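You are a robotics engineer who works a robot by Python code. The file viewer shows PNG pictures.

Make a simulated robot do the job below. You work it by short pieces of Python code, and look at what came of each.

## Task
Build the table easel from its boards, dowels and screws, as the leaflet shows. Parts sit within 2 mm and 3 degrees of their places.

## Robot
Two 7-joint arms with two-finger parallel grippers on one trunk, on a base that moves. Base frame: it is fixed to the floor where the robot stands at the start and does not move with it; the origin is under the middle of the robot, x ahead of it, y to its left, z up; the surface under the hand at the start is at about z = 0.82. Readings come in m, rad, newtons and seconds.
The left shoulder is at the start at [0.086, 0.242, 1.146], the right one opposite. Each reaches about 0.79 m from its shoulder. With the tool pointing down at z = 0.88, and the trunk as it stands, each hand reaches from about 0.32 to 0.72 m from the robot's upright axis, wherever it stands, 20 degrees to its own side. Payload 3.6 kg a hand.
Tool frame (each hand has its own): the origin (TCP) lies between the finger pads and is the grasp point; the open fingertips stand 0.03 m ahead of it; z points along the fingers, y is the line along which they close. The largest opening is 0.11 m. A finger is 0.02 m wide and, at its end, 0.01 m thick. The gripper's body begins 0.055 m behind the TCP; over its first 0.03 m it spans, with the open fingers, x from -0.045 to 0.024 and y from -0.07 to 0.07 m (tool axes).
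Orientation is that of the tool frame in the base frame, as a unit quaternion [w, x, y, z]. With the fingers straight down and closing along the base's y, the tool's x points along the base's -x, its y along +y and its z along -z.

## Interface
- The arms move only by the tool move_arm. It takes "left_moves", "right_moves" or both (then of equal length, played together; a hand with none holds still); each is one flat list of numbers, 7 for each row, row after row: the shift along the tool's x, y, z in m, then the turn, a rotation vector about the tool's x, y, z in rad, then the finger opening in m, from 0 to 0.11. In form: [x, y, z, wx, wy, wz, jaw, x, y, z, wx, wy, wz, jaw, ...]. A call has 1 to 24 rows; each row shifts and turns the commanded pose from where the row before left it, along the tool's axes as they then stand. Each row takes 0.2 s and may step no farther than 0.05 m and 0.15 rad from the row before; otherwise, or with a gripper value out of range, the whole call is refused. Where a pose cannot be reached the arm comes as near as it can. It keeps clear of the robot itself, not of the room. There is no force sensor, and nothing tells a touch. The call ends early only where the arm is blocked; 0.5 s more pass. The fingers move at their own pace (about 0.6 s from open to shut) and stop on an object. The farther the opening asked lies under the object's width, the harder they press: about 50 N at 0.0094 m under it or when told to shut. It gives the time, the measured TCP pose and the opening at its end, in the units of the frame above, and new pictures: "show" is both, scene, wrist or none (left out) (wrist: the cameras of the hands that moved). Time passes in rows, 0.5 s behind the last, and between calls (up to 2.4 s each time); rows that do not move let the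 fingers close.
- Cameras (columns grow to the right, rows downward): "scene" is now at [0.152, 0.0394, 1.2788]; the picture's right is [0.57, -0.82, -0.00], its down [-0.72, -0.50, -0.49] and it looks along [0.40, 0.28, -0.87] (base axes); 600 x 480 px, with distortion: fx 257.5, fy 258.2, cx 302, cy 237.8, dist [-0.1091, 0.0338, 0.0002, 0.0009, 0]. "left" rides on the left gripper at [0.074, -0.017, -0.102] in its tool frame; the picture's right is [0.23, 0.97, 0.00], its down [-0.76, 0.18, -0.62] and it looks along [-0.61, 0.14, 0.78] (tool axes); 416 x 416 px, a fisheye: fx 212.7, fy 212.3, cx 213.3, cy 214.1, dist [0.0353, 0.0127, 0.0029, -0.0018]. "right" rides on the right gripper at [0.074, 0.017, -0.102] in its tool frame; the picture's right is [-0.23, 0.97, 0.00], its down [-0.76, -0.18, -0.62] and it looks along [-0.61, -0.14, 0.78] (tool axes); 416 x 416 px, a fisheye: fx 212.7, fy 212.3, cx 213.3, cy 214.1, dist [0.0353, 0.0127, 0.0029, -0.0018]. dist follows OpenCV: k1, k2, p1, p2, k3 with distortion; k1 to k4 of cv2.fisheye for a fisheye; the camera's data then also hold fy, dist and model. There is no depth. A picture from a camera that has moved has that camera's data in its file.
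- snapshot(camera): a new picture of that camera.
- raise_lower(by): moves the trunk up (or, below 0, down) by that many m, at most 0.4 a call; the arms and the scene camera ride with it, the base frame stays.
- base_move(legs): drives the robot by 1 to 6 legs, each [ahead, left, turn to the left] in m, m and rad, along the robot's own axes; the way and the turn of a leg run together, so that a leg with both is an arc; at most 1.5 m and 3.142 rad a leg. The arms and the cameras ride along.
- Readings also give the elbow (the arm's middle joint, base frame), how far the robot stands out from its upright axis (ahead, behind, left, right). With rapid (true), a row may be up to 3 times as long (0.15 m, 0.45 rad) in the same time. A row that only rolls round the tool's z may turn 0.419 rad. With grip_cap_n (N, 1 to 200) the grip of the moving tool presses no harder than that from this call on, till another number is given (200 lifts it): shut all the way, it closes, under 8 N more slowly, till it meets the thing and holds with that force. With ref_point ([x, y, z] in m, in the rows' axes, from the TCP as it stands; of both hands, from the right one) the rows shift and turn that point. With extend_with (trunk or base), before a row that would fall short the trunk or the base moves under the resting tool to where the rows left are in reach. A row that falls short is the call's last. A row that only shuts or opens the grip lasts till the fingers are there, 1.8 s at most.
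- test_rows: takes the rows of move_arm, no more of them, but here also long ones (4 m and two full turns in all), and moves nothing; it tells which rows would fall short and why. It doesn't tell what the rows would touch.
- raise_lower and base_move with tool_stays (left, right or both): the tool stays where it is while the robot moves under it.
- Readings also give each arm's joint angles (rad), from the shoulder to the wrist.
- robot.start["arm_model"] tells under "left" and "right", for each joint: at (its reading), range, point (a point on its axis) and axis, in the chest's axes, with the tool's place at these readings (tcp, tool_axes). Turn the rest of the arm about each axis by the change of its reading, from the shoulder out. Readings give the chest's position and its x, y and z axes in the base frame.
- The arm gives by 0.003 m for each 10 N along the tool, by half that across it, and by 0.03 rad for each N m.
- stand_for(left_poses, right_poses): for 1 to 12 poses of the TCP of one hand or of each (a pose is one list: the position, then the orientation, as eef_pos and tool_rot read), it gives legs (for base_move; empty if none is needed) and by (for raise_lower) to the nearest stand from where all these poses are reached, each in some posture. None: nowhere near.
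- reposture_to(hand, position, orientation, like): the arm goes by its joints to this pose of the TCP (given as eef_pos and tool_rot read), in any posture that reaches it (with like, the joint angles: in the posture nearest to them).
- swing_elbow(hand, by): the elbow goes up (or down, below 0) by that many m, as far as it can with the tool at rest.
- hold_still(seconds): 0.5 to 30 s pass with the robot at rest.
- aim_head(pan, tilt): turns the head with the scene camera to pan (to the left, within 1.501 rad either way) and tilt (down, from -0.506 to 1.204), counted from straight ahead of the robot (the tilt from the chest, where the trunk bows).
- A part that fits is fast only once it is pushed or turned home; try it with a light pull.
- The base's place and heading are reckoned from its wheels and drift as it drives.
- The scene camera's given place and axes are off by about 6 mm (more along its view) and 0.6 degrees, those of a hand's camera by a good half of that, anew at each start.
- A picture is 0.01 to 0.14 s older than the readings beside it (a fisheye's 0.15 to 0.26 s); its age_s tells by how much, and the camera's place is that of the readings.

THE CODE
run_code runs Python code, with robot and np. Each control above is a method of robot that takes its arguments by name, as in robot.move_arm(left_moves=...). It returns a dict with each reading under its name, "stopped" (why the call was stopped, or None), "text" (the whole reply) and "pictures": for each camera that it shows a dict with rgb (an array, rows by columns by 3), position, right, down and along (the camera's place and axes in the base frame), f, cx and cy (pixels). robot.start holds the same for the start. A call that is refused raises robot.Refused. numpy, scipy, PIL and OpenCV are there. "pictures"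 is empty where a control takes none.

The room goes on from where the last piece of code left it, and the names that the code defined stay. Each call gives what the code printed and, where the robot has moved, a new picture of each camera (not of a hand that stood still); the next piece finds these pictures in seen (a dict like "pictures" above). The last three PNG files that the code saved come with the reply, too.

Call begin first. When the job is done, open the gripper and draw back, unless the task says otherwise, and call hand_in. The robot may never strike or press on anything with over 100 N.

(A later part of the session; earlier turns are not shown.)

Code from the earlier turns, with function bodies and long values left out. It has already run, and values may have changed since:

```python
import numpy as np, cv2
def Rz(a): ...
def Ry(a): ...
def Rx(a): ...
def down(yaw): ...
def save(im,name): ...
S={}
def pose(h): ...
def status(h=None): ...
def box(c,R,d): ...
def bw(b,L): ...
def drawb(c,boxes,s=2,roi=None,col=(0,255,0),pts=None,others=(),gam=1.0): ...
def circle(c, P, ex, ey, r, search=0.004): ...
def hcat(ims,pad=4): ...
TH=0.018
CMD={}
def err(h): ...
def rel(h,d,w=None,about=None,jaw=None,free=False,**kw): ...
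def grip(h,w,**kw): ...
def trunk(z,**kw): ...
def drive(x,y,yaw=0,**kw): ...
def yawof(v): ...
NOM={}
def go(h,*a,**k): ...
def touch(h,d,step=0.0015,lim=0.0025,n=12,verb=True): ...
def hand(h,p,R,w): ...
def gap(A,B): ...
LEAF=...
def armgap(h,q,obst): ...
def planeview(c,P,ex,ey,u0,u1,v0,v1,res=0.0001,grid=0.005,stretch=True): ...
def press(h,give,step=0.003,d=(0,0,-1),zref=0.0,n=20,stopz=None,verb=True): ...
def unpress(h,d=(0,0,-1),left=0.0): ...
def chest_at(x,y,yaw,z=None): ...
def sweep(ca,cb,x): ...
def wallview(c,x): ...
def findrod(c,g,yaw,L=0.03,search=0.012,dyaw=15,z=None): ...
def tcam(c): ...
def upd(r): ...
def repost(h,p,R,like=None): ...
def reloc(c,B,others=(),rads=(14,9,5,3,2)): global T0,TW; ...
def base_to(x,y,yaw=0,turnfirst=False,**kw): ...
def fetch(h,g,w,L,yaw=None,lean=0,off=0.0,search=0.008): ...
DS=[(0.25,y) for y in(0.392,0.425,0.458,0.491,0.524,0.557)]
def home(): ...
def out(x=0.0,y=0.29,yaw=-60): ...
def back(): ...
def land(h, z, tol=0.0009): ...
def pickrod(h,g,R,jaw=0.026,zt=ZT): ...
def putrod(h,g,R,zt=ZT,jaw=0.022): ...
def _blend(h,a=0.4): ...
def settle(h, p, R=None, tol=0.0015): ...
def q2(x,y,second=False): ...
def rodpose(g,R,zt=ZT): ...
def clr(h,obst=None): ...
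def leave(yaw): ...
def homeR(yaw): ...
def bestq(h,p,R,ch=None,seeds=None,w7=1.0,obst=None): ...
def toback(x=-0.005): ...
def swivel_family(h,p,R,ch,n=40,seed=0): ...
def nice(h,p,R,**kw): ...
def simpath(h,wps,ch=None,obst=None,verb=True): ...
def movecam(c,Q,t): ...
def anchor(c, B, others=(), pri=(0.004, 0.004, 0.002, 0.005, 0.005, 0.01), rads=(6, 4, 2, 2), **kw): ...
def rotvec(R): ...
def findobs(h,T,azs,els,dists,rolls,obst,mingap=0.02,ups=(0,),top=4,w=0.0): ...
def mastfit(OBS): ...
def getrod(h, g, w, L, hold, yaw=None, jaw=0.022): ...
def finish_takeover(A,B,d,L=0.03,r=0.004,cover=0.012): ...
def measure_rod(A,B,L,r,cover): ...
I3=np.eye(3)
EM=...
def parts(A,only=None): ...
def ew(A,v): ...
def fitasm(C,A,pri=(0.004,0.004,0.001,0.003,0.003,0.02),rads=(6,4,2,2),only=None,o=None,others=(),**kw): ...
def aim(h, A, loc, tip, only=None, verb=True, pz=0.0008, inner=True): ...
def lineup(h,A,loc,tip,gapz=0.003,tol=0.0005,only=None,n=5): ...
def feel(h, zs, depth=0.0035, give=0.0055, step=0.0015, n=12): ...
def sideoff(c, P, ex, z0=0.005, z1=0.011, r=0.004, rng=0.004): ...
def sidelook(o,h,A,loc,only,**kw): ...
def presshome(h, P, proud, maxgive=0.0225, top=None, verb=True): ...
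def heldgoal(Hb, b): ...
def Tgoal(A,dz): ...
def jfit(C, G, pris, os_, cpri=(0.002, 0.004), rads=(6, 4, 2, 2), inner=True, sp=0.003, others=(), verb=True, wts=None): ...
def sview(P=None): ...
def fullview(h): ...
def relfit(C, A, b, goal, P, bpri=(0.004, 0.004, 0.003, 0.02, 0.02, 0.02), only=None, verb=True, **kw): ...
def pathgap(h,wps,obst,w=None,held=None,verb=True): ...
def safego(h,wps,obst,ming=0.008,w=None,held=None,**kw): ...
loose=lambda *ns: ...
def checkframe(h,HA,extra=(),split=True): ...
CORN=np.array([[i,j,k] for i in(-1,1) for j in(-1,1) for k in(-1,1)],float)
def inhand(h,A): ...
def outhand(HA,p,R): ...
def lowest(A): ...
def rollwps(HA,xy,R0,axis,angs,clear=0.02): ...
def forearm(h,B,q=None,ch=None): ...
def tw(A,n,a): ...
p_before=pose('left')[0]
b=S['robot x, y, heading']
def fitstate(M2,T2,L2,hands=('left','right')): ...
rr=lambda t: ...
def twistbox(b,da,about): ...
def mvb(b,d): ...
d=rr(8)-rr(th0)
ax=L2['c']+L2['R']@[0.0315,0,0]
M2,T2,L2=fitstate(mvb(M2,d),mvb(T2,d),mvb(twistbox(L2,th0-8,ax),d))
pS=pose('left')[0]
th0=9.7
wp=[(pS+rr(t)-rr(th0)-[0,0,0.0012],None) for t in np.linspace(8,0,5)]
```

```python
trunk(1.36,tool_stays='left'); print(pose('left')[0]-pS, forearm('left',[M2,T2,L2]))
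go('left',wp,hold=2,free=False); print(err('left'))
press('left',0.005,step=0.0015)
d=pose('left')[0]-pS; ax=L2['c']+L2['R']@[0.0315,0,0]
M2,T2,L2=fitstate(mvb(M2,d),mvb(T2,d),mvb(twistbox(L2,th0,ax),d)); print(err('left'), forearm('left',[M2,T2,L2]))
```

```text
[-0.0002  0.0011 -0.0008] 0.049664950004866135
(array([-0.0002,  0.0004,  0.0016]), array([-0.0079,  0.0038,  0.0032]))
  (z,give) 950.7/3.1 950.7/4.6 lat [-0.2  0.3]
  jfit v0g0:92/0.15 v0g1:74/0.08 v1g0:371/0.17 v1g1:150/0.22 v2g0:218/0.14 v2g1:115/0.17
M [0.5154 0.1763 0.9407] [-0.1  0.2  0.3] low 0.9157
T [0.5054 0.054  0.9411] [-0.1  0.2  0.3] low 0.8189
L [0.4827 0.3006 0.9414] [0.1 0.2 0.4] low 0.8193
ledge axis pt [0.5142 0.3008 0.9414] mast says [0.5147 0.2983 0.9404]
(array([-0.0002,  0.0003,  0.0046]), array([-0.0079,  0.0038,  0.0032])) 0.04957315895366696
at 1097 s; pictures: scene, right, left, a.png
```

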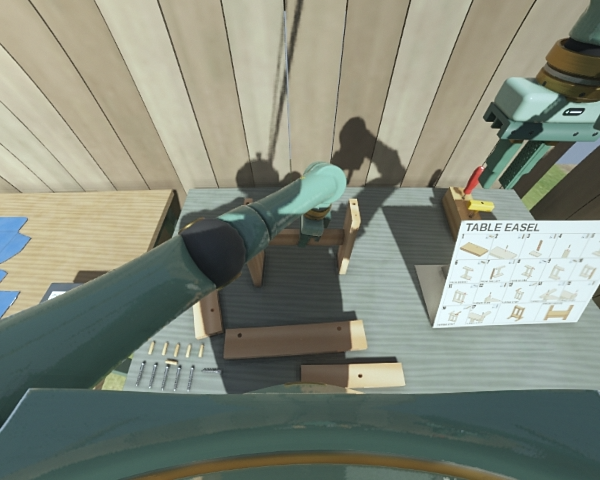

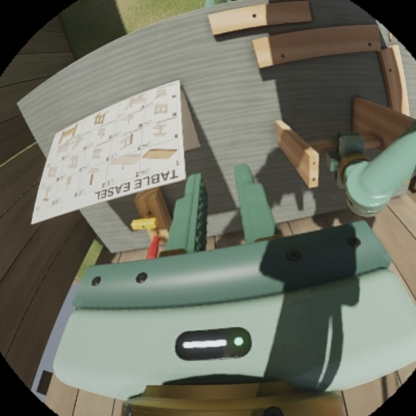

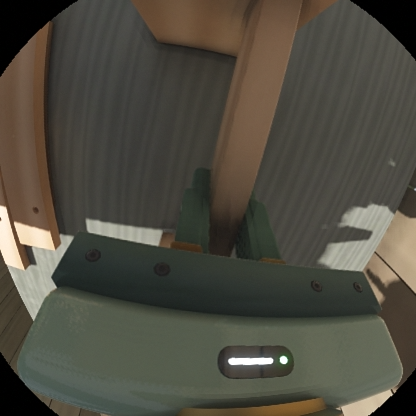

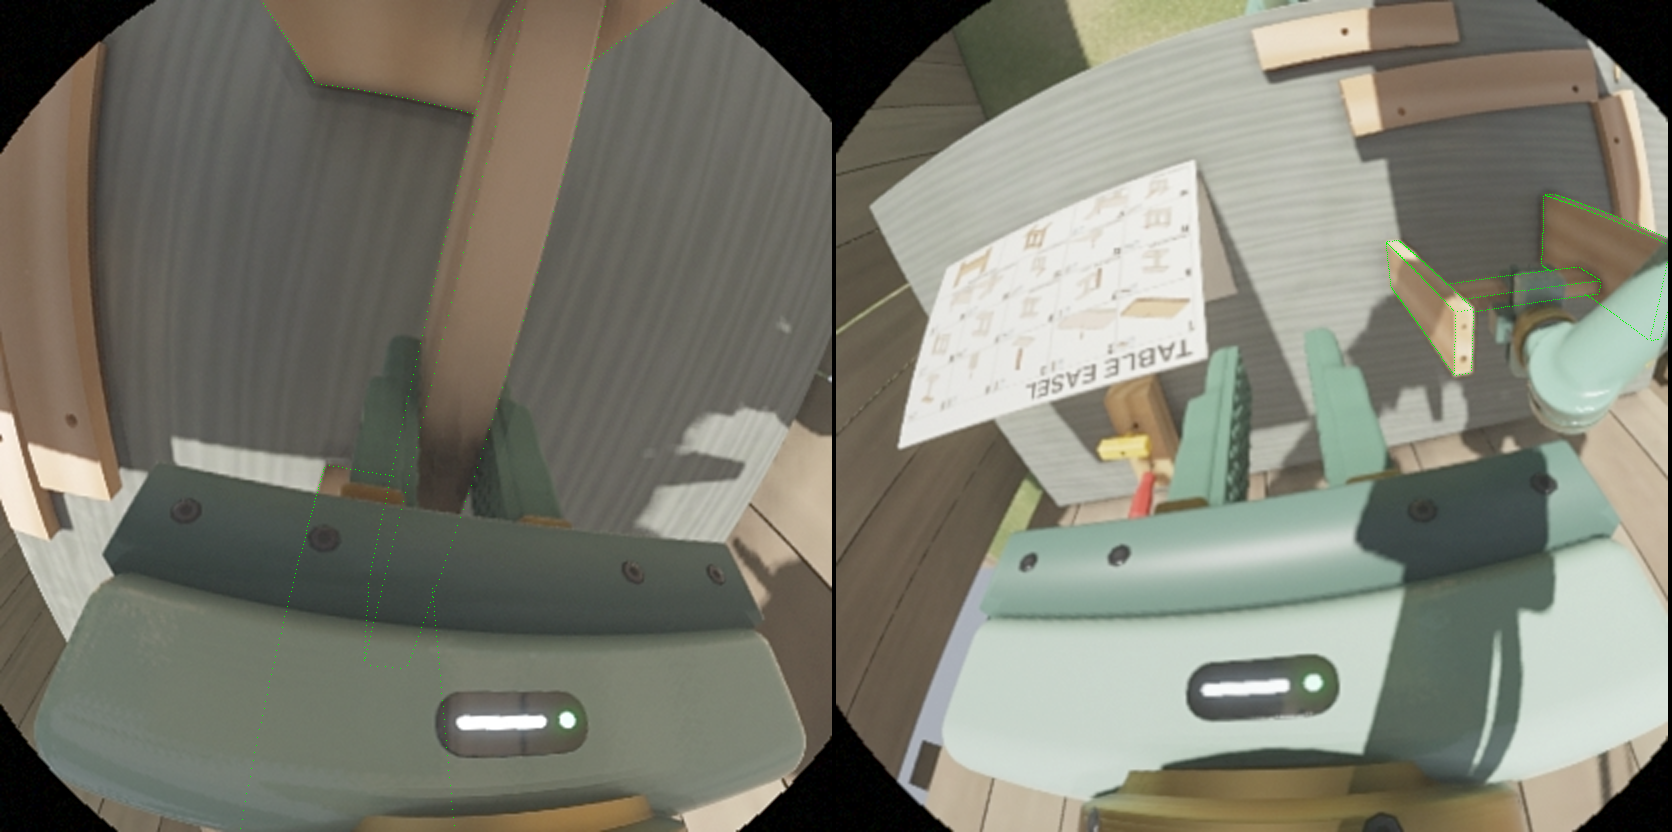

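```python
unpress('left'); grip('left',0.05)
p0=CMD['left'][0]; go('left',[(p0+[0,0,0.10],None),(p0+[0,0.03,0.17],down(-90))],step=0.025)
ASM=dict(p=np.array([0.5145,0.2995,0.942]),R=Rz(0.35)@Rx(90),has=['L','M','T'])
go('left',[((0.50,0.205,1.115),down(-90))],hold=3)
cl=fullview('left'); save(drawb(cl,parts(ASM),2),'a.png')
J=ew(ASM,(0,0.0248,0.009)); save(planeview(cl,J,(0,-1,0),(1,0,0),-0.02,0.02,-0.02,0.02),'b.png'); print(cl['position'])
```

```text
[0.4761 0.2791 1.2128]
at 1101 s; pictures: scene, left, a.png, b.png
```

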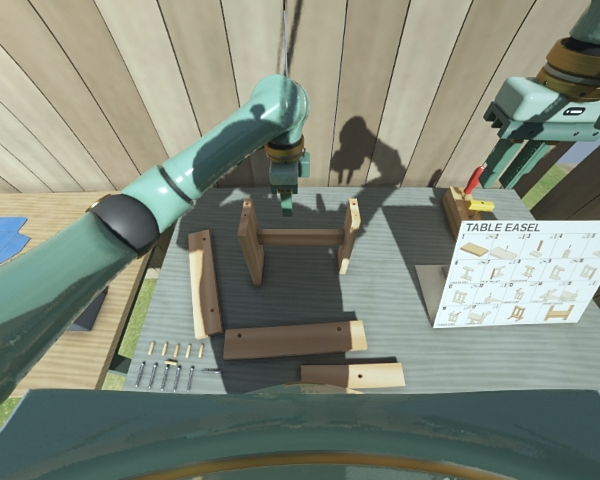

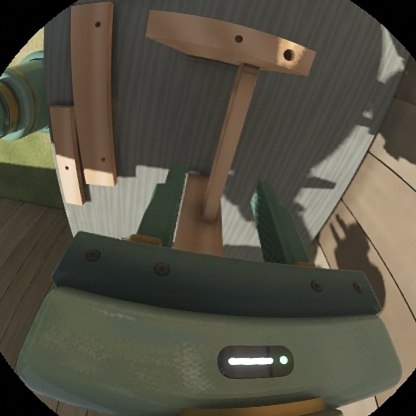

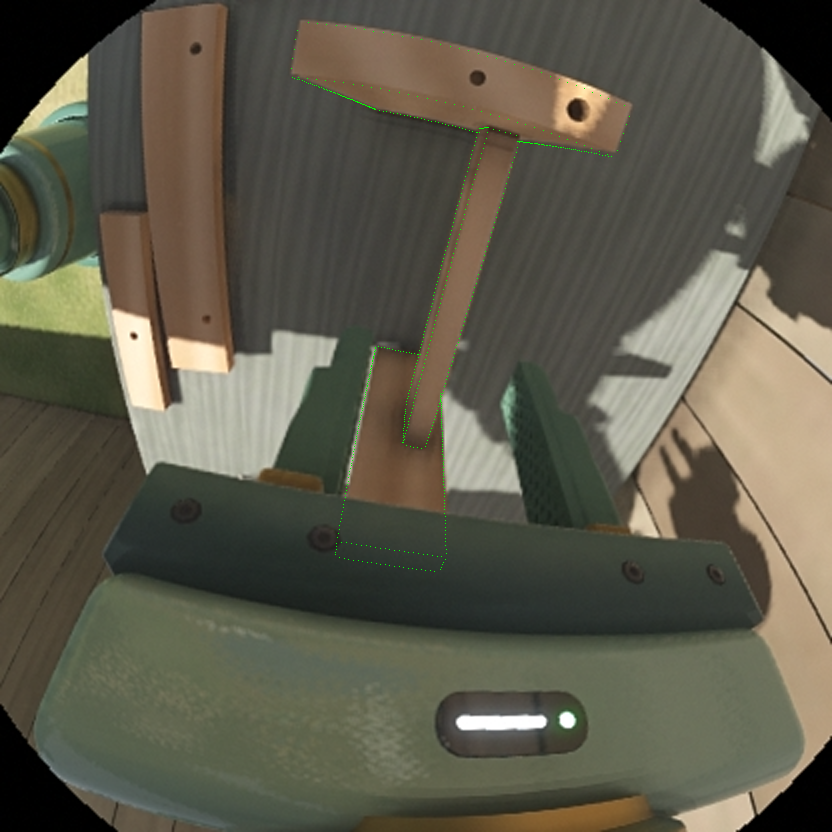

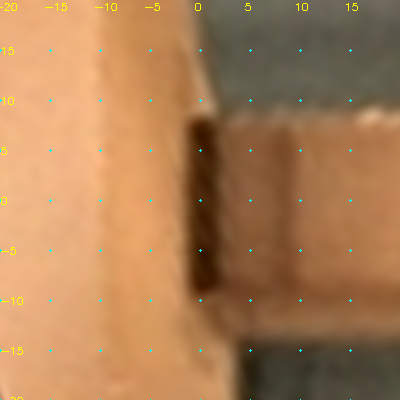

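```python
Pm=ew(ASM,(0,0.012,0.135)); Rm=Rz(0.35)@down(-90)
Pl=ew(ASM,(0,0,-0.0105))   # ledge's outer face on the mast axis
for tilt in(30,40):
    Rl=Rx(-90+tilt)@down(90); pl=Pl-Rl[:,2]*0.03+[0,0.01*np.sin(np.radians(tilt)),0]
    print(tilt,bestq('left',pl,Rl)); Rl=Rx(-90+tilt)@down(0); print(bestq('left',pl,Rl))
for Rm in (down(-90),down(90)):
    q=simpath('right',[((0.47,0.10,1.2),Rm),(Pm+[0,0,0.2],Rm),(Pm,Rm)]); print(forearm('right',parts(ASM),q),forearm('right',LEAF,q),gap(hand('right',Pm,Rm,0.05),parts(ASM,['L','T'])))
```

```text
30 [ 0.9067  0.5229 -1.2279  0.7923 -1.2093  1.3659 -2.2439]
[ 1.1404  0.5282 -1.8589  0.7919 -0.5597  1.2312  2.3027]
40 [ 0.7856  0.511  -0.8812  0.984   2.1966 -1.4281  1.9879]
[ 0.7974  0.5181 -0.9116  0.9824  2.2162 -1.4118  0.4071]
  sim end [ 1.49 -0.15 -2.36  0.84  2.35 -1.1   2.76] worst 0.0003
0.07712197981893675 0.2226625887805046 0.009471359895518474
  sim end [ 1.17 -0.02 -1.55  0.84  1.67 -1.56 -0.2 ] worst 0.0000
0.058461809238902374 0.1690225819593016 -0.009208353590834778
at 1101 s; pictures: none, as the robot has not moved
```

```python
Rl=Rz(0.35)@Rx(-50)@down(90); pl=Pl-Rl@[0.01,0,0.03]
obst=parts(ASM)+loose()
wp=[((0.46,0.36,1.17),down(0),0.0),((0.49,0.42,1.10),Rx(-25)@down(60)),(pl+[0,0.06,0.04],Rl),(pl+[0,0.015,0],Rl)]
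safego('left',wp,obst,w=0.0,step=0.03,hold=2)
Pm=ew(ASM,(0,0.012,0.103)); Rm=Rz(0.35)@down(90)
wp=[((0.46,0.10,1.22),Rm,0.05),(Pm+[0,0,0.17],Rm)]
safego('right',wp,obst,w=0.05,step=0.03,hold=2)
cr=fullview('right'); A2=fitasm([cr],ASM,only=['M','T'],pri=(0.003,0.003,0.001,0.002,0.002,0.01),inner=True); print(A2['p']); Pm[0]=ew(A2,(0,0.012,0.103))[0]
safego('right',[(Pm,Rm)],parts(ASM,['L','T']),step=0.02,hold=2,free=False); print(grip('right',0.0),err('right'),forearm('right',parts(ASM)))
```

```text
path: parts 0.016 other hand 0.211 table 0.107 arm 0.142 ik 0.0003 [ 0.82  0.54 -0.98  0.94  2.29 -1.39  1.91]
  path: parts 0.089 other hand 0.140 table 0.274 arm 0.201 ik 0.0000 [ 1.47  0.   -1.49  1.08  2.03 -1.91  0.12]
  fit n 286/308 med 0.15 in 0.84 e [ 2.4  1.3  0.1 -0.8 -2.1  4.3] sd [0.1 0.2 0.8 1.5 1.3 1.1]
[0.5161 0.3008 0.942 ]
  path: parts 0.015 other hand 0.108 table 0.104 arm 0.074 ik 0.0000 [ 1.18 -0.16 -1.57  0.65  1.7  -1.53 -0.26]
0.0177 (array([-0.0007,  0.0001,  0.0003]), array([ 0.0032,  0.0023, -0.0003])) 0.07407480991633068
at 1115 s; pictures: scene, right, left
```

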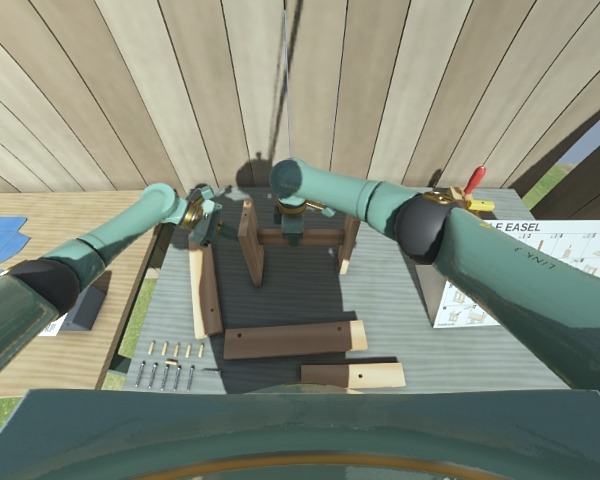

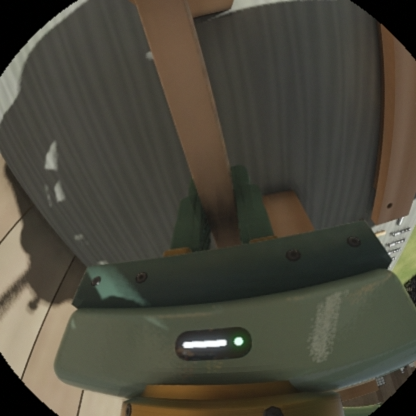

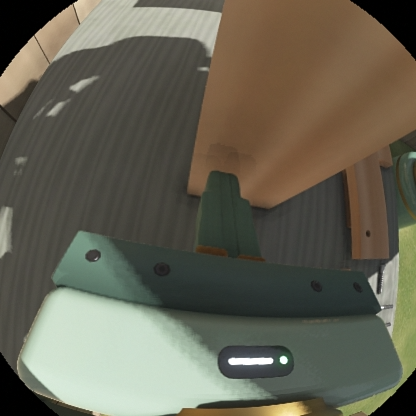

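```python
def spacing(A,C=None):
    C=C or [sview()]
    G,C,cov=jfit(C,[parts(A,['L']),parts(A,['T'])],[(0.0005,0.005,0.0003,0.01,0.004,0.01)]*2,[A['p'],ew(A,(0,0,0.244))],rads=(4,3,2,2),others=parts(A,['M']),verb=False)
    a=G[0][0]['c']+G[0][0]['R']@[0.0315,0,0]; b=G[1][0]['c']+G[1][0]['R']@[0.0108,0,0]; return np.linalg.norm(a-b)*1e3
print('spacing',spacing(ASM))
touch('left',(0,-1,0),step=0.002,lim=0.001,n=12)
tipL=lambda:(pose('left')[0]+pose('left')[1]@[0.01,0,0.03])
d0=tipL()[1]-pose('right')[0][1]
for i in range(9):
    rel('left',(0,-0.0016,0),hold=0); rel('right',(0,0.001,0),hold=1)
    eL,eR=err('left')[0]*1e3,err('right')[0]*1e3
    print(i,'L',eL.round(1),'R',eR.round(1),'closed %.1f'%((d0-tipL()[1]+pose('right')[0][1])*1e3),'spacing %.1f'%spacing(ASM))
    if eR[1]<-6: break
```

```text
spacing 246.70979143374137
  touch 1 [0.5141 0.3521 0.9525] give 1.2
0 L [ 0.6  0.5 -1.1] R [-0.7 -0.8  0.3] closed 2.3 spacing 246.7
1 L [-0.1 -1.2 -1.1] R [-0.5 -1.6  0.4] closed 5.7 spacing 246.4
2 L [ 0.7 -0.6 -0.8] R [-1.6 -1.7  0.3] closed 7.7 spacing 246.6
3 L [-0.1  0.9 -1.1] R [-1.4 -1.1  0.4] closed 9.3 spacing 246.6
4 L [ 1.1  0.1 -1.2] R [-1.4 -2.1  0.4] closed 11.7 spacing 246.9
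5 L [ 1.6  0.4 -0.4] R [-1.4 -2.9  0.4] closed 13.2 spacing 246.8
6 L [ 1.6  2.  -0.4] R [-1.4 -3.9  0.4] closed 13.2 spacing 246.7
7 L [ 1.5  3.7 -0.3] R [ 0.1 -4.3  0.3] closed 13.8 spacing 246.7
8 L [ 1.5  5.3 -0.3] R [ 0.2 -5.3  0.3] closed 13.7 spacing 246.5
at 1126 s; pictures: scene, right, left
```

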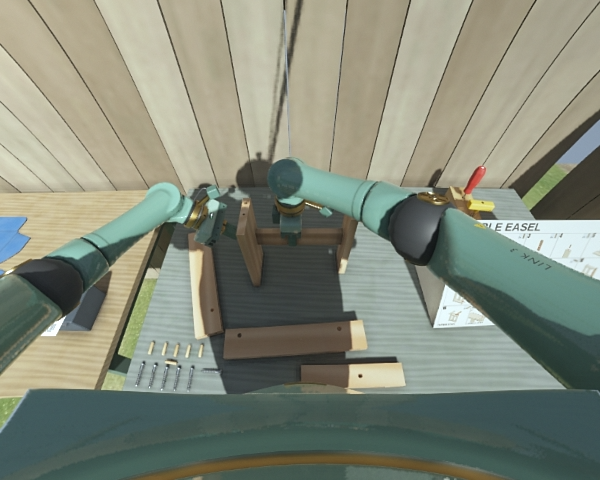

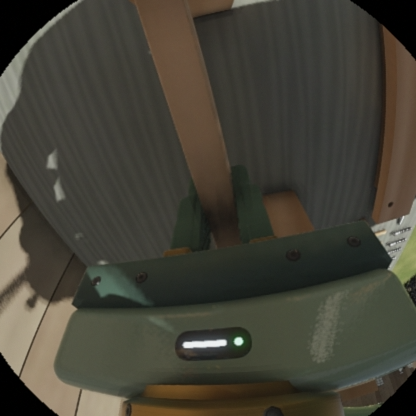

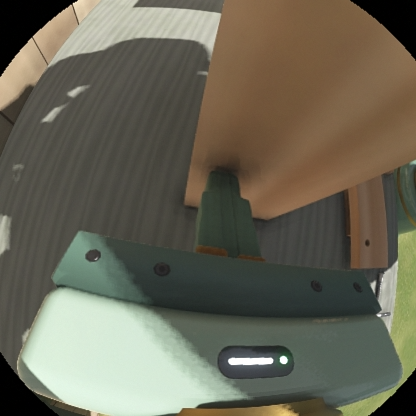

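```python
for i in range(9):
    rel('left',(0,-0.0014,0),hold=0); rel('right',(0,0.001,0),hold=1)
    eL,eR=err('left')[0]*1e3,err('right')[0]*1e3; cl_=(d0-tipL()[1]+pose('right')[0][1])*1e3; sp_=spacing(ASM)
    print(i,'L',eL.round(1),(err('left')[1]*1e3).round(0),'R',eR.round(1),(err('right')[1]*1e3).round(0),'closed %.1f'%cl_,'spacing %.1f'%sp_)
    if eR[1]<-10.5 or cl_>21: break
```

```text
0 L [ 1.5  6.5 -0.2] [9. 4. 8.] R [ 0.4 -6.4  0.4] [0. 3. 7.] closed 13.8 spacing 246.3
1 L [ 1.6  7.8 -0.1] [12.  3. 13.] R [ 1.1 -6.8  0.3] [1. 6. 7.] closed 14.4 spacing 246.4
2 L [1.7 9.2 0. ] [14.  4.  7.] R [ 1.1 -7.8  0.3] [-1.  4.  7.] closed 14.4 spacing 246.3
3 L [ 1.7 10.5  0. ] [14.  5. 12.] R [ 1.2 -8.8  0.3] [-1.  4.  7.] closed 14.5 spacing 246.2
4 L [ 1.7 11.8  0.1] [16.  4. 14.] R [ 1.5 -9.8  0.3] [1. 6. 7.] closed 14.6 spacing 245.9
5 L [ 1.5 14.3  1.4] [17.  6. 13.] R [  1.2 -12.1  -0. ] [-6.  8.  7.] closed 12.2 spacing 246.0
at 1131 s; pictures: scene
```

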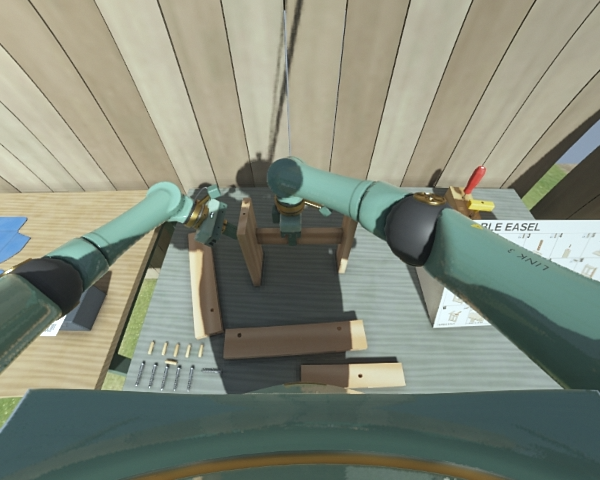

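```python
for i in range(8):
    rel('left',(0,-0.0011,0),hold=0); rel('right',(0,0.0007,0),hold=1)
    eL,eR=err('left')[0]*1e3,err('right')[0]*1e3; cl_=(d0-tipL()[1]+pose('right')[0][1])*1e3; sp_=spacing(ASM)
    print(i,'L',eL.round(1),(err('left')[1]*1e3).round(0),'R',eR.round(1),(err('right')[1]*1e3).round(0),'closed %.1f'%cl_,'spacing %.1f'%sp_,S['left_width'])
    if eL[1]>16.5 or cl_>22: break
```

```text
0 L [ 1.6 15.4  1.4] [19.  4. 15.] R [  1.5 -12.7  -0. ] [-7.  7. 11.] closed 12.3 spacing 246.2 0.0
1 L [ 1.7 16.5  1.5] [21.  5. 15.] R [  1.6 -13.4  -0. ] [-9.  9. 10.] closed 12.1 spacing 246.0 0.0
at 1133 s; pictures: scene
```

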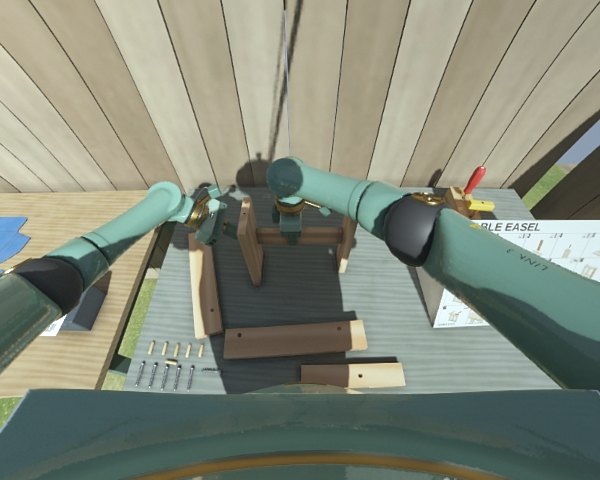

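```python
rel('left',(0,0.002,0),hold=0); rel('right',(0,-0.001,-0.002),hold=1)
def rep2(tag):
    eL,eR=err('left')[0]*1e3,err('right')[0]*1e3; cl_=(d0-tipL()[1]+pose('right')[0][1])*1e3
    print(tag,'L',eL.round(1),'R',eR.round(1),(err('right')[1]*1e3).round(0),'closed %.1f'%cl_,'spacing %.1f'%spacing(ASM))
rep2('start')
axp=lambda:np.array([CMD['right'][0][0],CMD['right'][0][1],0.942])+0
piv=np.array([pose('right')[0][0]-err('right')[0][0],0.2,CMD['right'][0][2]-0.012+0.002])
for a in(2.5,-5,2.5):
    rel('right',(0,0,0),w=(0,np.radians(a),0),about=piv,rstep=0.025,hold=2); rep2(a)
```

```text
start L [ 1.4 14.4  1.4] R [  1.3 -12.4   1.9] [-11.   5.  10.] closed 12.2 spacing 246.1
2.5 L [ 2.2 13.5  0.3] R [  2.8 -10.6   2. ] [-14.  -7.  16.] closed 14.9 spacing 245.1
-5 L [ 0.4 13.8 -0.4] R [  1.1 -11.4   2.1] [-18.  11.   6.] closed 13.9 spacing 246.2
2.5 L [ 2.3 14.   0.2] R [  1.7 -11.5   2.5] [-19. -14.   9.] closed 13.6 spacing 245.5
at 1137 s; pictures: scene
```

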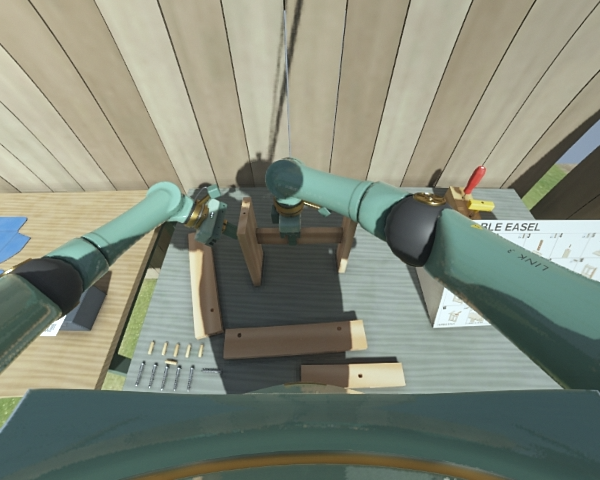

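```python
for i in range(4):
    rel('left',(0,0.0036,0),hold=0); rel('right',(0,-0.0026,0.0005),hold=0)
rel('left',(0,0.03,0.01),free=True,hold=1); print(err('right'))
e=err('right'); rel('right',e[0]*0.8,hold=1)
grip('right',0.05); p0=CMD['right'][0]; go('right',[(p0+[0,0,0.17],None),((0.44,0.0,1.2),down(60))],step=0.03)
wp=[((0.49,0.42,1.12),Rx(-25)@down(60)),((0.47,0.34,1.17),down(0)),((0.50,0.210,1.115),down(-90))]
safego('left',wp,parts(ASM)+loose(),step=0.03,hold=3)
cl=fullview('left'); J=ew(ASM,(0,0.0248,0.009)); save(planeview(cl,J,(0,-1,0),(1,0,0),-0.02,0.02,-0.02,0.02),'b.png'); print(cl['position'])
print(spacing(ASM),spacing(ASM,[cl,sview()])); save(drawb(cl,parts(ASM),2),'a.png')
```

```text
(array([-0.0002,  0.0007,  0.0002]), array([-0.0141, -0.0078,  0.0069]))
  path: parts 0.040 other hand 0.101 table 0.131 arm 0.114 ik 0.0003 [ 1.12  0.12 -0.98  1.35  1.89 -2.45  0.34]
[0.4761 0.2826 1.2147]
246.75596411162738 246.6402350834076
at 1154 s; pictures: scene, right, left, b.png, a.png
```

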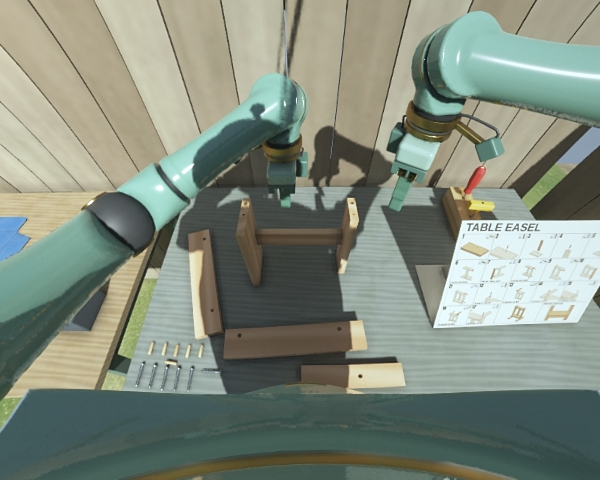

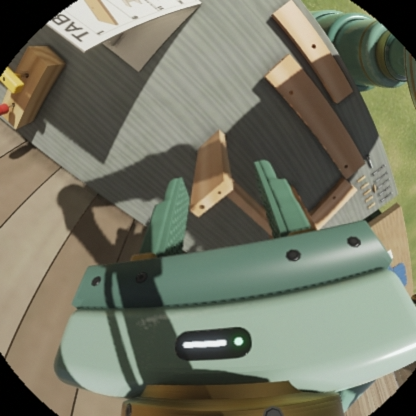

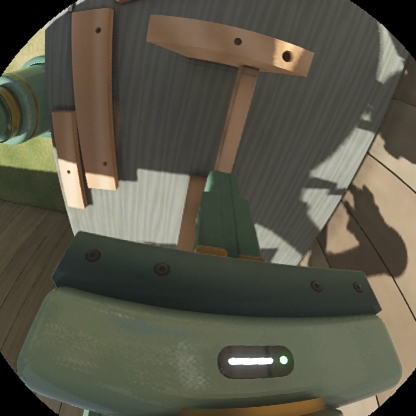

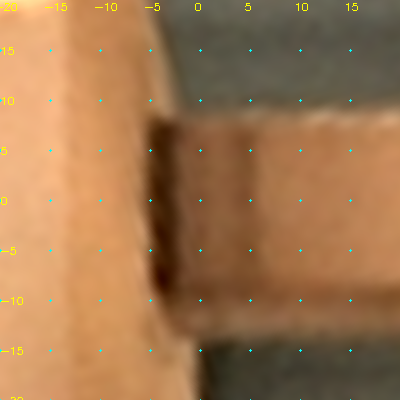

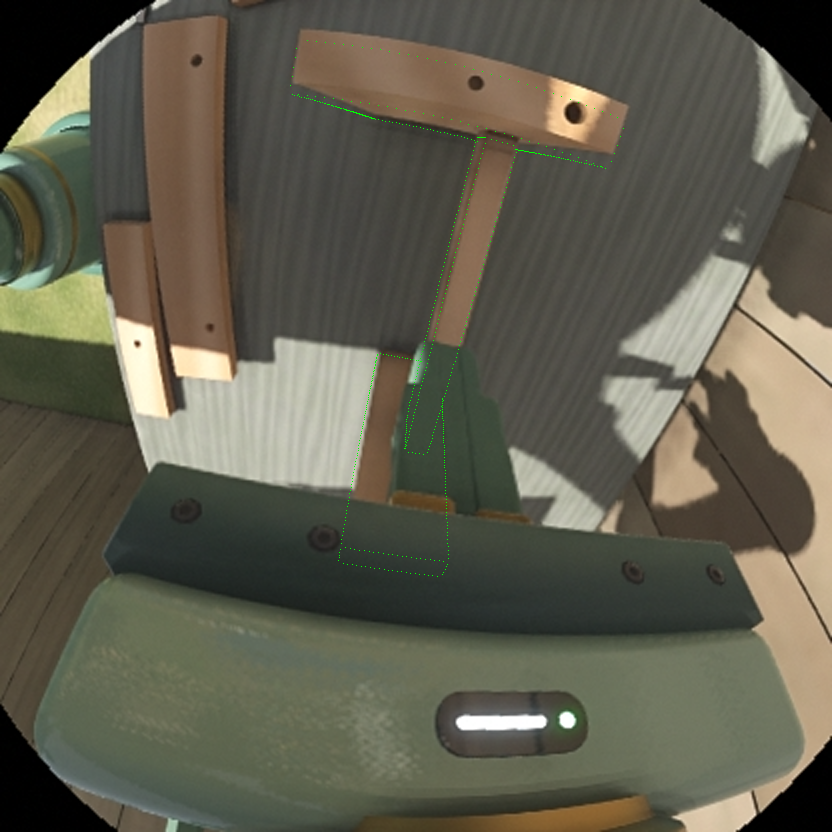

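```python
def fitparts(C,A,pri=(0.003,0.004,0.0005,0.02,0.01,0.02),verb=True,**kw):
    G,C2,cov=jfit(C,[[b] for b in parts(A)],[pri]*len(A['has']),[b['c'] for b in parts(A)],verb=verb,**kw)
    for n,g in zip(A['has'],G): print(' ',n,'in easel frame',((g[0]['c']-A['p'])@A['R']*1e3-EM[n]['c']*1e3).round(1),'turn',(rotvec(A['R'].T@g[0]['R'])*1e3).round(0))
    return [g[0] for g in G],C2
grip('left',0.07)
ASM=fitasm([cl],ASM,only=['L'],pri=(0.003,0.005,0.0005,0.002,0.002,0.02),inner=True); ASM=dict(ASM,p=np.r_[ASM['p'][:2],0.942],R=Rz(yawof(ASM['R'][:,0]))@Rx(90)); print(ASM['p'],yawof(ASM['R'][:,0]))
V=[];ims=[]
for yE,R in((0.011,down(-90)),(0.236,down(-90))):
    J=ew(ASM,(0,0.0248,yE)); pc=J+[0.0,0,0.225]; p=pc-R@NOM['left'][0]
    go('left',[(p+[0,0,0.02],R),(p,R)],step=0.03,hold=3); c=fullview('left'); V.append(c); print(c['position']-J)
    ims.append(planeview(c,J,ASM['R'][:,2],ASM['R'][:,0],-0.015,0.015,-0.015,0.015,0.00006))
save(hcat(ims),'b.png'); B,C2=fitparts(V+[sview()],ASM,rads=(5,3,2,2))
```

```text
fit n 202/211 med 0.07 in 0.89 e [-0.2  4.8 -0.5  0.4  0.3 15. ] sd [0.3 0.1 0.4 0.8 1.9 1.7]
[0.5143 0.3048 0.942 ] 1.207957933750122
[-0.0067 -0.002   0.222 ]
TEST: left hand would fall short: row 6, 7, 8 (row 6: joint 2 at its end (1 is at the shoulder); short by 0.02 m and 0.0 rad; no clear posture reaches the last pose from here; it does with the base 0.071 m ahead and -0.071 to the left and the trunk moved by -0.3; with extend_with the robot looks for a place from which the rows are in reach)
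Traceback (most recent call last):
  File "code166", line 10, in <module>
    go('left',[(p+[0,0,0.02],R),(p,R)],step=0.03,hold=3); c=fullview('left'); V.append(c); print(c['position']-J)
    ~~^^^^^^^^^^^^^^^^^^^^^^^^^^^^^^^^^^^^^^^^^^^^^^^^^^
RuntimeError: falls short
at 1156 s; pictures: scene, left
```

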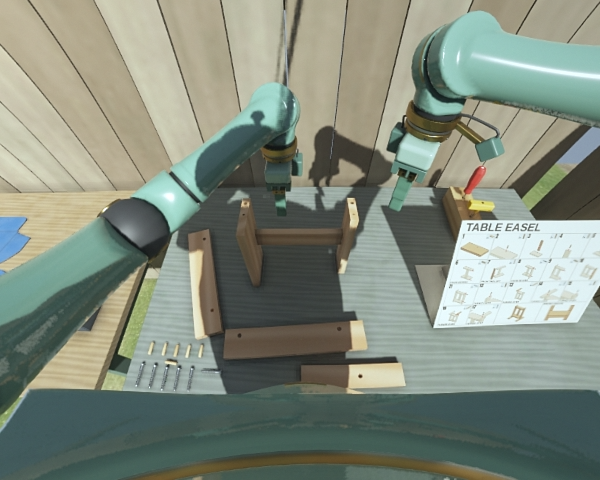

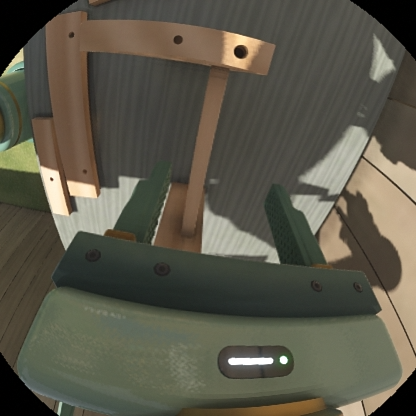

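```python
safego('left',[((0.44,0.38,1.16),down(-30))],parts(ASM),step=0.03)
J=ew(ASM,(0,0.0248,0.236)); R=down(90); p=J+[0,0,0.225]-R@NOM['right'][0]
safego('right',[(p+[0,0,0.06],R,0.07),(p,R)],parts(ASM),w=0.07,step=0.03,hold=3); c=fullview('right'); V.append(c); print(c['position']-J)
ims.append(planeview(c,J,ASM['R'][:,2],ASM['R'][:,0],-0.015,0.015,-0.015,0.015,0.00006))
save(hcat(ims),'b.png'); B,C2=fitparts(V+[sview()],ASM,rads=(5,3,2,2))
```

```text
path: parts 0.020 other hand 0.133 table 0.247 arm 0.127 ik 0.0000 [ 1.21  0.74 -1.09  1.87  2.22 -2.34  1.36]
  path: parts 0.064 other hand 0.121 table 0.240 arm 0.135 ik 0.0000 [ 1.39  0.11 -1.47  1.08  1.94 -1.86 -0.01]
[ 0.004  -0.0019  0.227 ]
  jfit v0g0:262/0.12 v0g1:126/0.23 v0g2:43/0.18 v1g0:36/0.08 v1g1:124/0.21 v1g2:54/0.05 v2g0:155/0.09 v2g1:125/0.16 v2g2:155/0.13
  L in easel frame [ 0.7 -0.2 -0.3] turn [ 1. -1.  3.]
  M in easel frame [ 0.   0.3 -0. ] turn [-1. -4.  5.]
  T in easel frame [-0.9 -0.1  0.8] turn [-2. -4. -1.]
at 1161 s; pictures: scene, right, left, b.png
```

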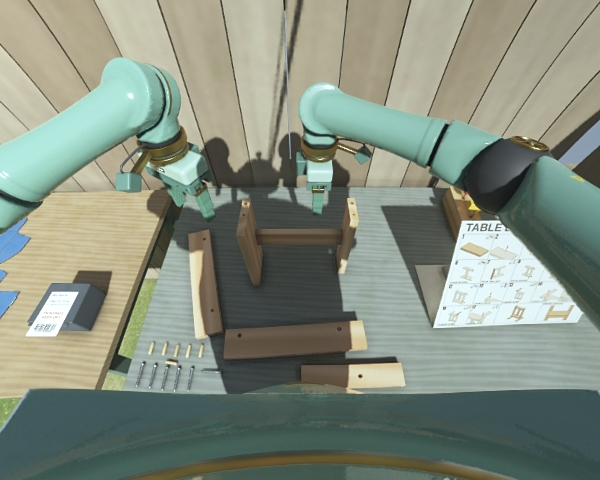

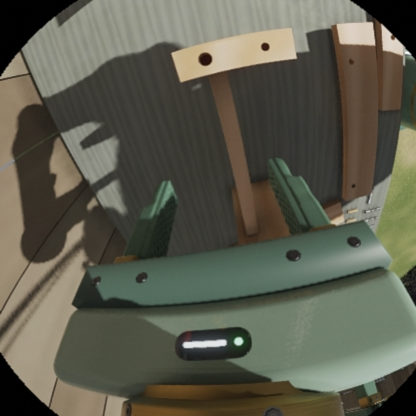

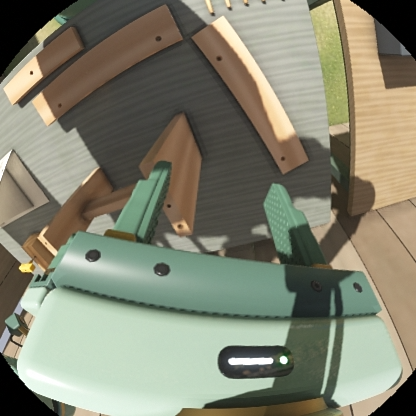

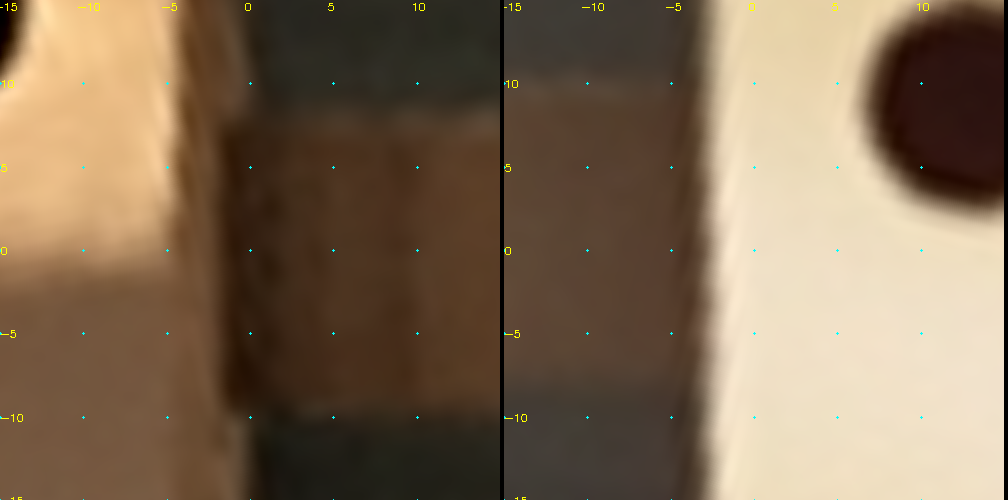

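```python
go('right',[((0.48,0.06,1.17),None),((0.42,-0.02,1.22),down(40))],step=0.03)
J=ew(ASM,(0,0.0248,0.011)); R=ASM['R']@Rx(-90)@down(-90); ims=[]; V=[]
for k,off in enumerate((0.004,0.012)):
    p=J+[0,-off,0.142]-R@NOM['left'][0]+[-0.012,0,0]
    safego('left',([(p+[0,0,0.13],R,0.08)] if k==0 else [])+[(p,R)],parts(ASM),w=0.08,step=0.025,hold=3); c=fullview('left'); print(c['position']-J)
    ims.append(planeview(c,J,ASM['R'][:,2],ASM['R'][:,0],-0.015,0.015,-0.02,0.015,0.00006)); V.append(c)
save(hcat(ims),'b.png')
```

```text
path: parts 0.027 other hand 0.125 table 0.157 arm 0.063 ik 0.0000 [ 0.92  0.01 -0.85  1.08  1.37 -2.13 -0.1 ]
[-0.017  -0.0046  0.1404]
  path: parts 0.027 other hand 0.130 table 0.157 arm 0.068 ik 0.0002 [ 0.97  0.02 -0.94  1.06  1.42 -2.07 -0.09]
[-0.0172 -0.012   0.1398]
at 1168 s; pictures: scene, right, left, b.png
```

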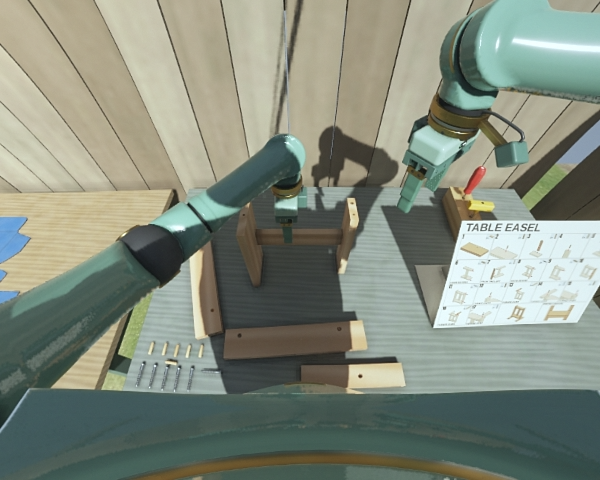

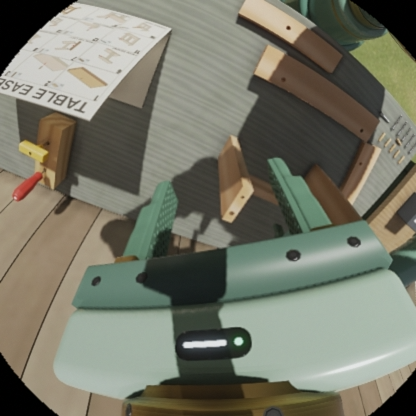

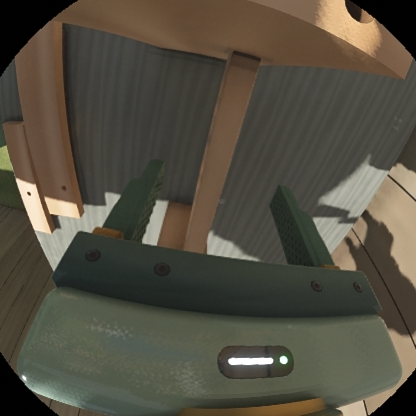

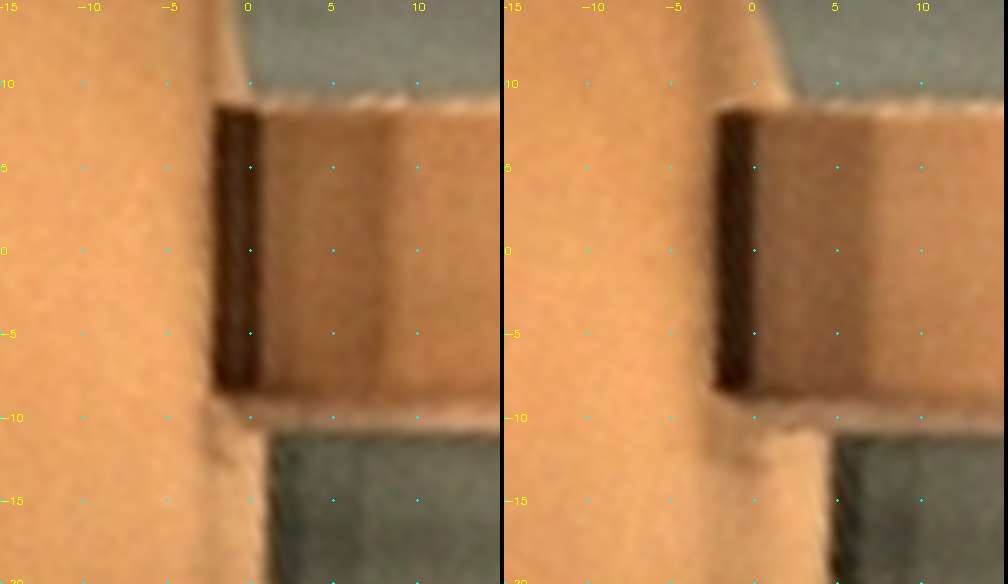

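```python
p0=CMD['left'][0]; safego('left',[(p0+[0,0,0.14],None),((0.44,0.38,1.16),down(-30))],parts(ASM),step=0.03)
J=ew(ASM,(0,0.0248,0.2335)); R=ASM['R']@Rx(-90)@down(90); ims2=[]
for k,off in enumerate((0.004,0.012)):
    p=J+[0,off,0.142]-R@NOM['right'][0]+[-0.017,0,0]
    safego('right',([(p+[0,0,0.14],R,0.09)] if k==0 else [])+[(p,R)],parts(ASM),w=0.09,step=0.025,hold=3); c=fullview('right'); print(c['position']-J)
    ims2.append(planeview(c,J,-ASM['R'][:,2],ASM['R'][:,0],-0.015,0.015,-0.02,0.015,0.00006)); V.append(c)
save(hcat(ims2),'b.png')
```

```text
path: parts 0.040 other hand 0.117 table 0.177 arm 0.080 ik 0.0000 [ 1.23  0.75 -1.11  1.87  2.21 -2.32  1.35]
  path: parts 0.027 other hand 0.111 table 0.157 arm 0.096 ik 0.0000 [ 1.24  0.08 -1.5   1.03  1.75 -1.7  -0.1 ]
[-0.0101  0.0009  0.1445]
  path: parts 0.027 other hand 0.109 table 0.157 arm 0.098 ik 0.0001 [ 1.25  0.05 -1.51  1.01  1.76 -1.69 -0.1 ]
[-0.0114  0.0108  0.1463]
at 1177 s; pictures: scene, right, left, b.png
```

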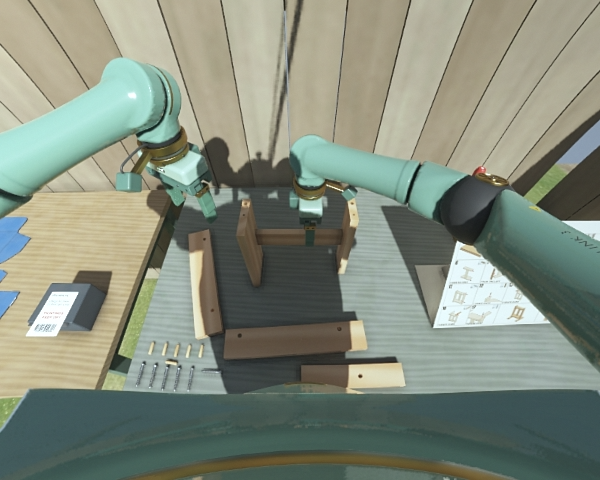

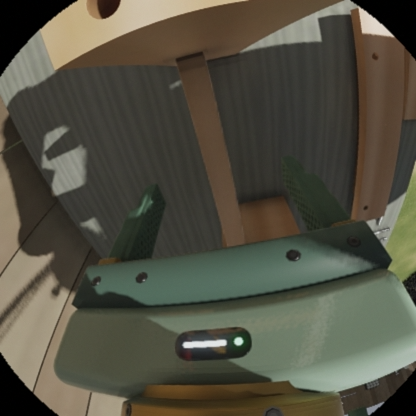

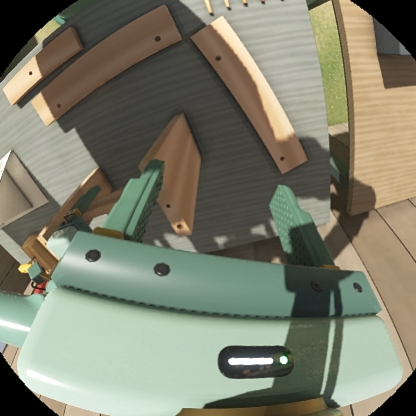

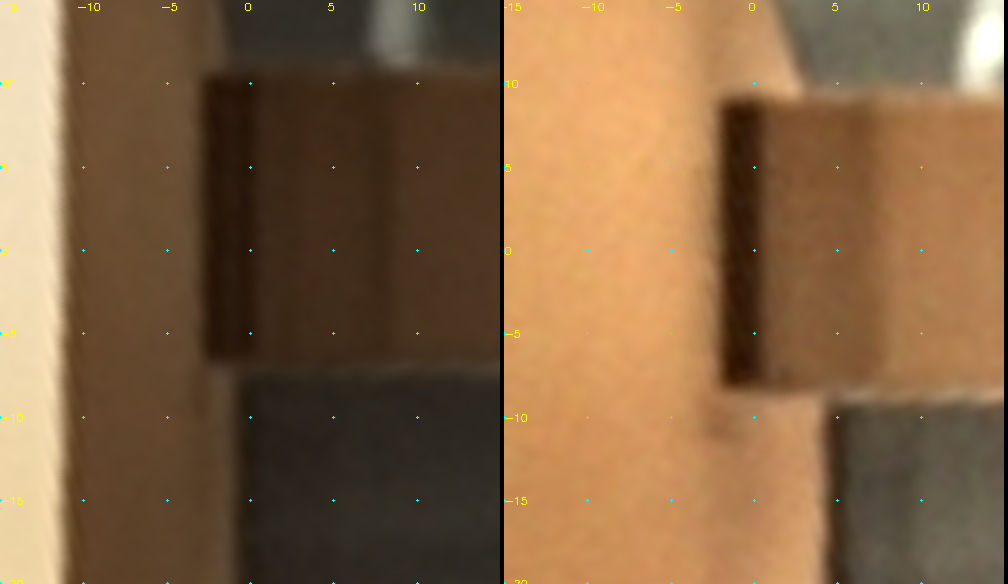

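```python
EM['M']=box((0,0,0.1224),I3,(TH-0.0003,0.0495,0.2268)); EM['T']=box((-0.0108,0,0.2448),I3,(0.0678,0.244,TH))
p0=CMD['right'][0]; go('right',[(p0+[0,0,0.085],None)],step=0.03,hold=3); cr=fullview('right')
go('right',[(p0+[0,0,0.15],None),((0.40,-0.04,1.22),down(20))],step=0.03)
R=down(-90); safego('left',[((0.50,0.235,1.15),R),((0.50,0.225,1.10),R)],parts(ASM),step=0.03,hold=3); cl=fullview('left')
ims=[]
for c,n in((cl,'L'),(cr,'T')):
    A2=fitasm([c],ASM,only=[n],pri=(0.003,0.003,0.002,0.004,0.004,0.02),inner=True,sp=0.002)
    for x,r in((0.0062,0.004),(-0.0278,0.0025)):
        P=ew(A2,(x,0.122,0 if n=='L' else 0.2448)); P2,sc,im=circle(c,P,A2['R'][:,0],A2['R'][:,2],r,0.002); print(n,((P2-A2['p'])@A2['R']*1e3).round(1),round(sc,2)); ims.append(im)
save(hcat(ims),'b.png'); print(DS)
```

```text
path: parts 0.059 other hand 0.151 table 0.250 arm 0.132 ik 0.0000 [ 1.09  0.17 -1.    1.37  1.85 -2.39  0.28]
  fit n 126/126 med 0.05 in 1.00 e [-0.1  0.  -0.4  0.1 -0.  -0.3] sd [0.4 0.5 0.3 3.9 3.9 1.6]
L [  6.1 122.   -0. ] 0.96
L [-28. 122.   0.] 0.74
  fit n 345/348 med 0.10 in 0.88 e [ 0.5 -0.2 -0.2 -0.6  0.3 -2.9] sd [0.2 0.1 0.5 0.7 2.  2.4]
T [  6.1 122.  244.9] 1.01
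T [-28.1 122.  244.8] 1.13
[(0.25, 0.392), (0.25, 0.425), (0.25, 0.458), (0.25, 0.491), (0.25, 0.524), (0.25, 0.557)]
at 1186 s; pictures: scene, right, left, b.png
```

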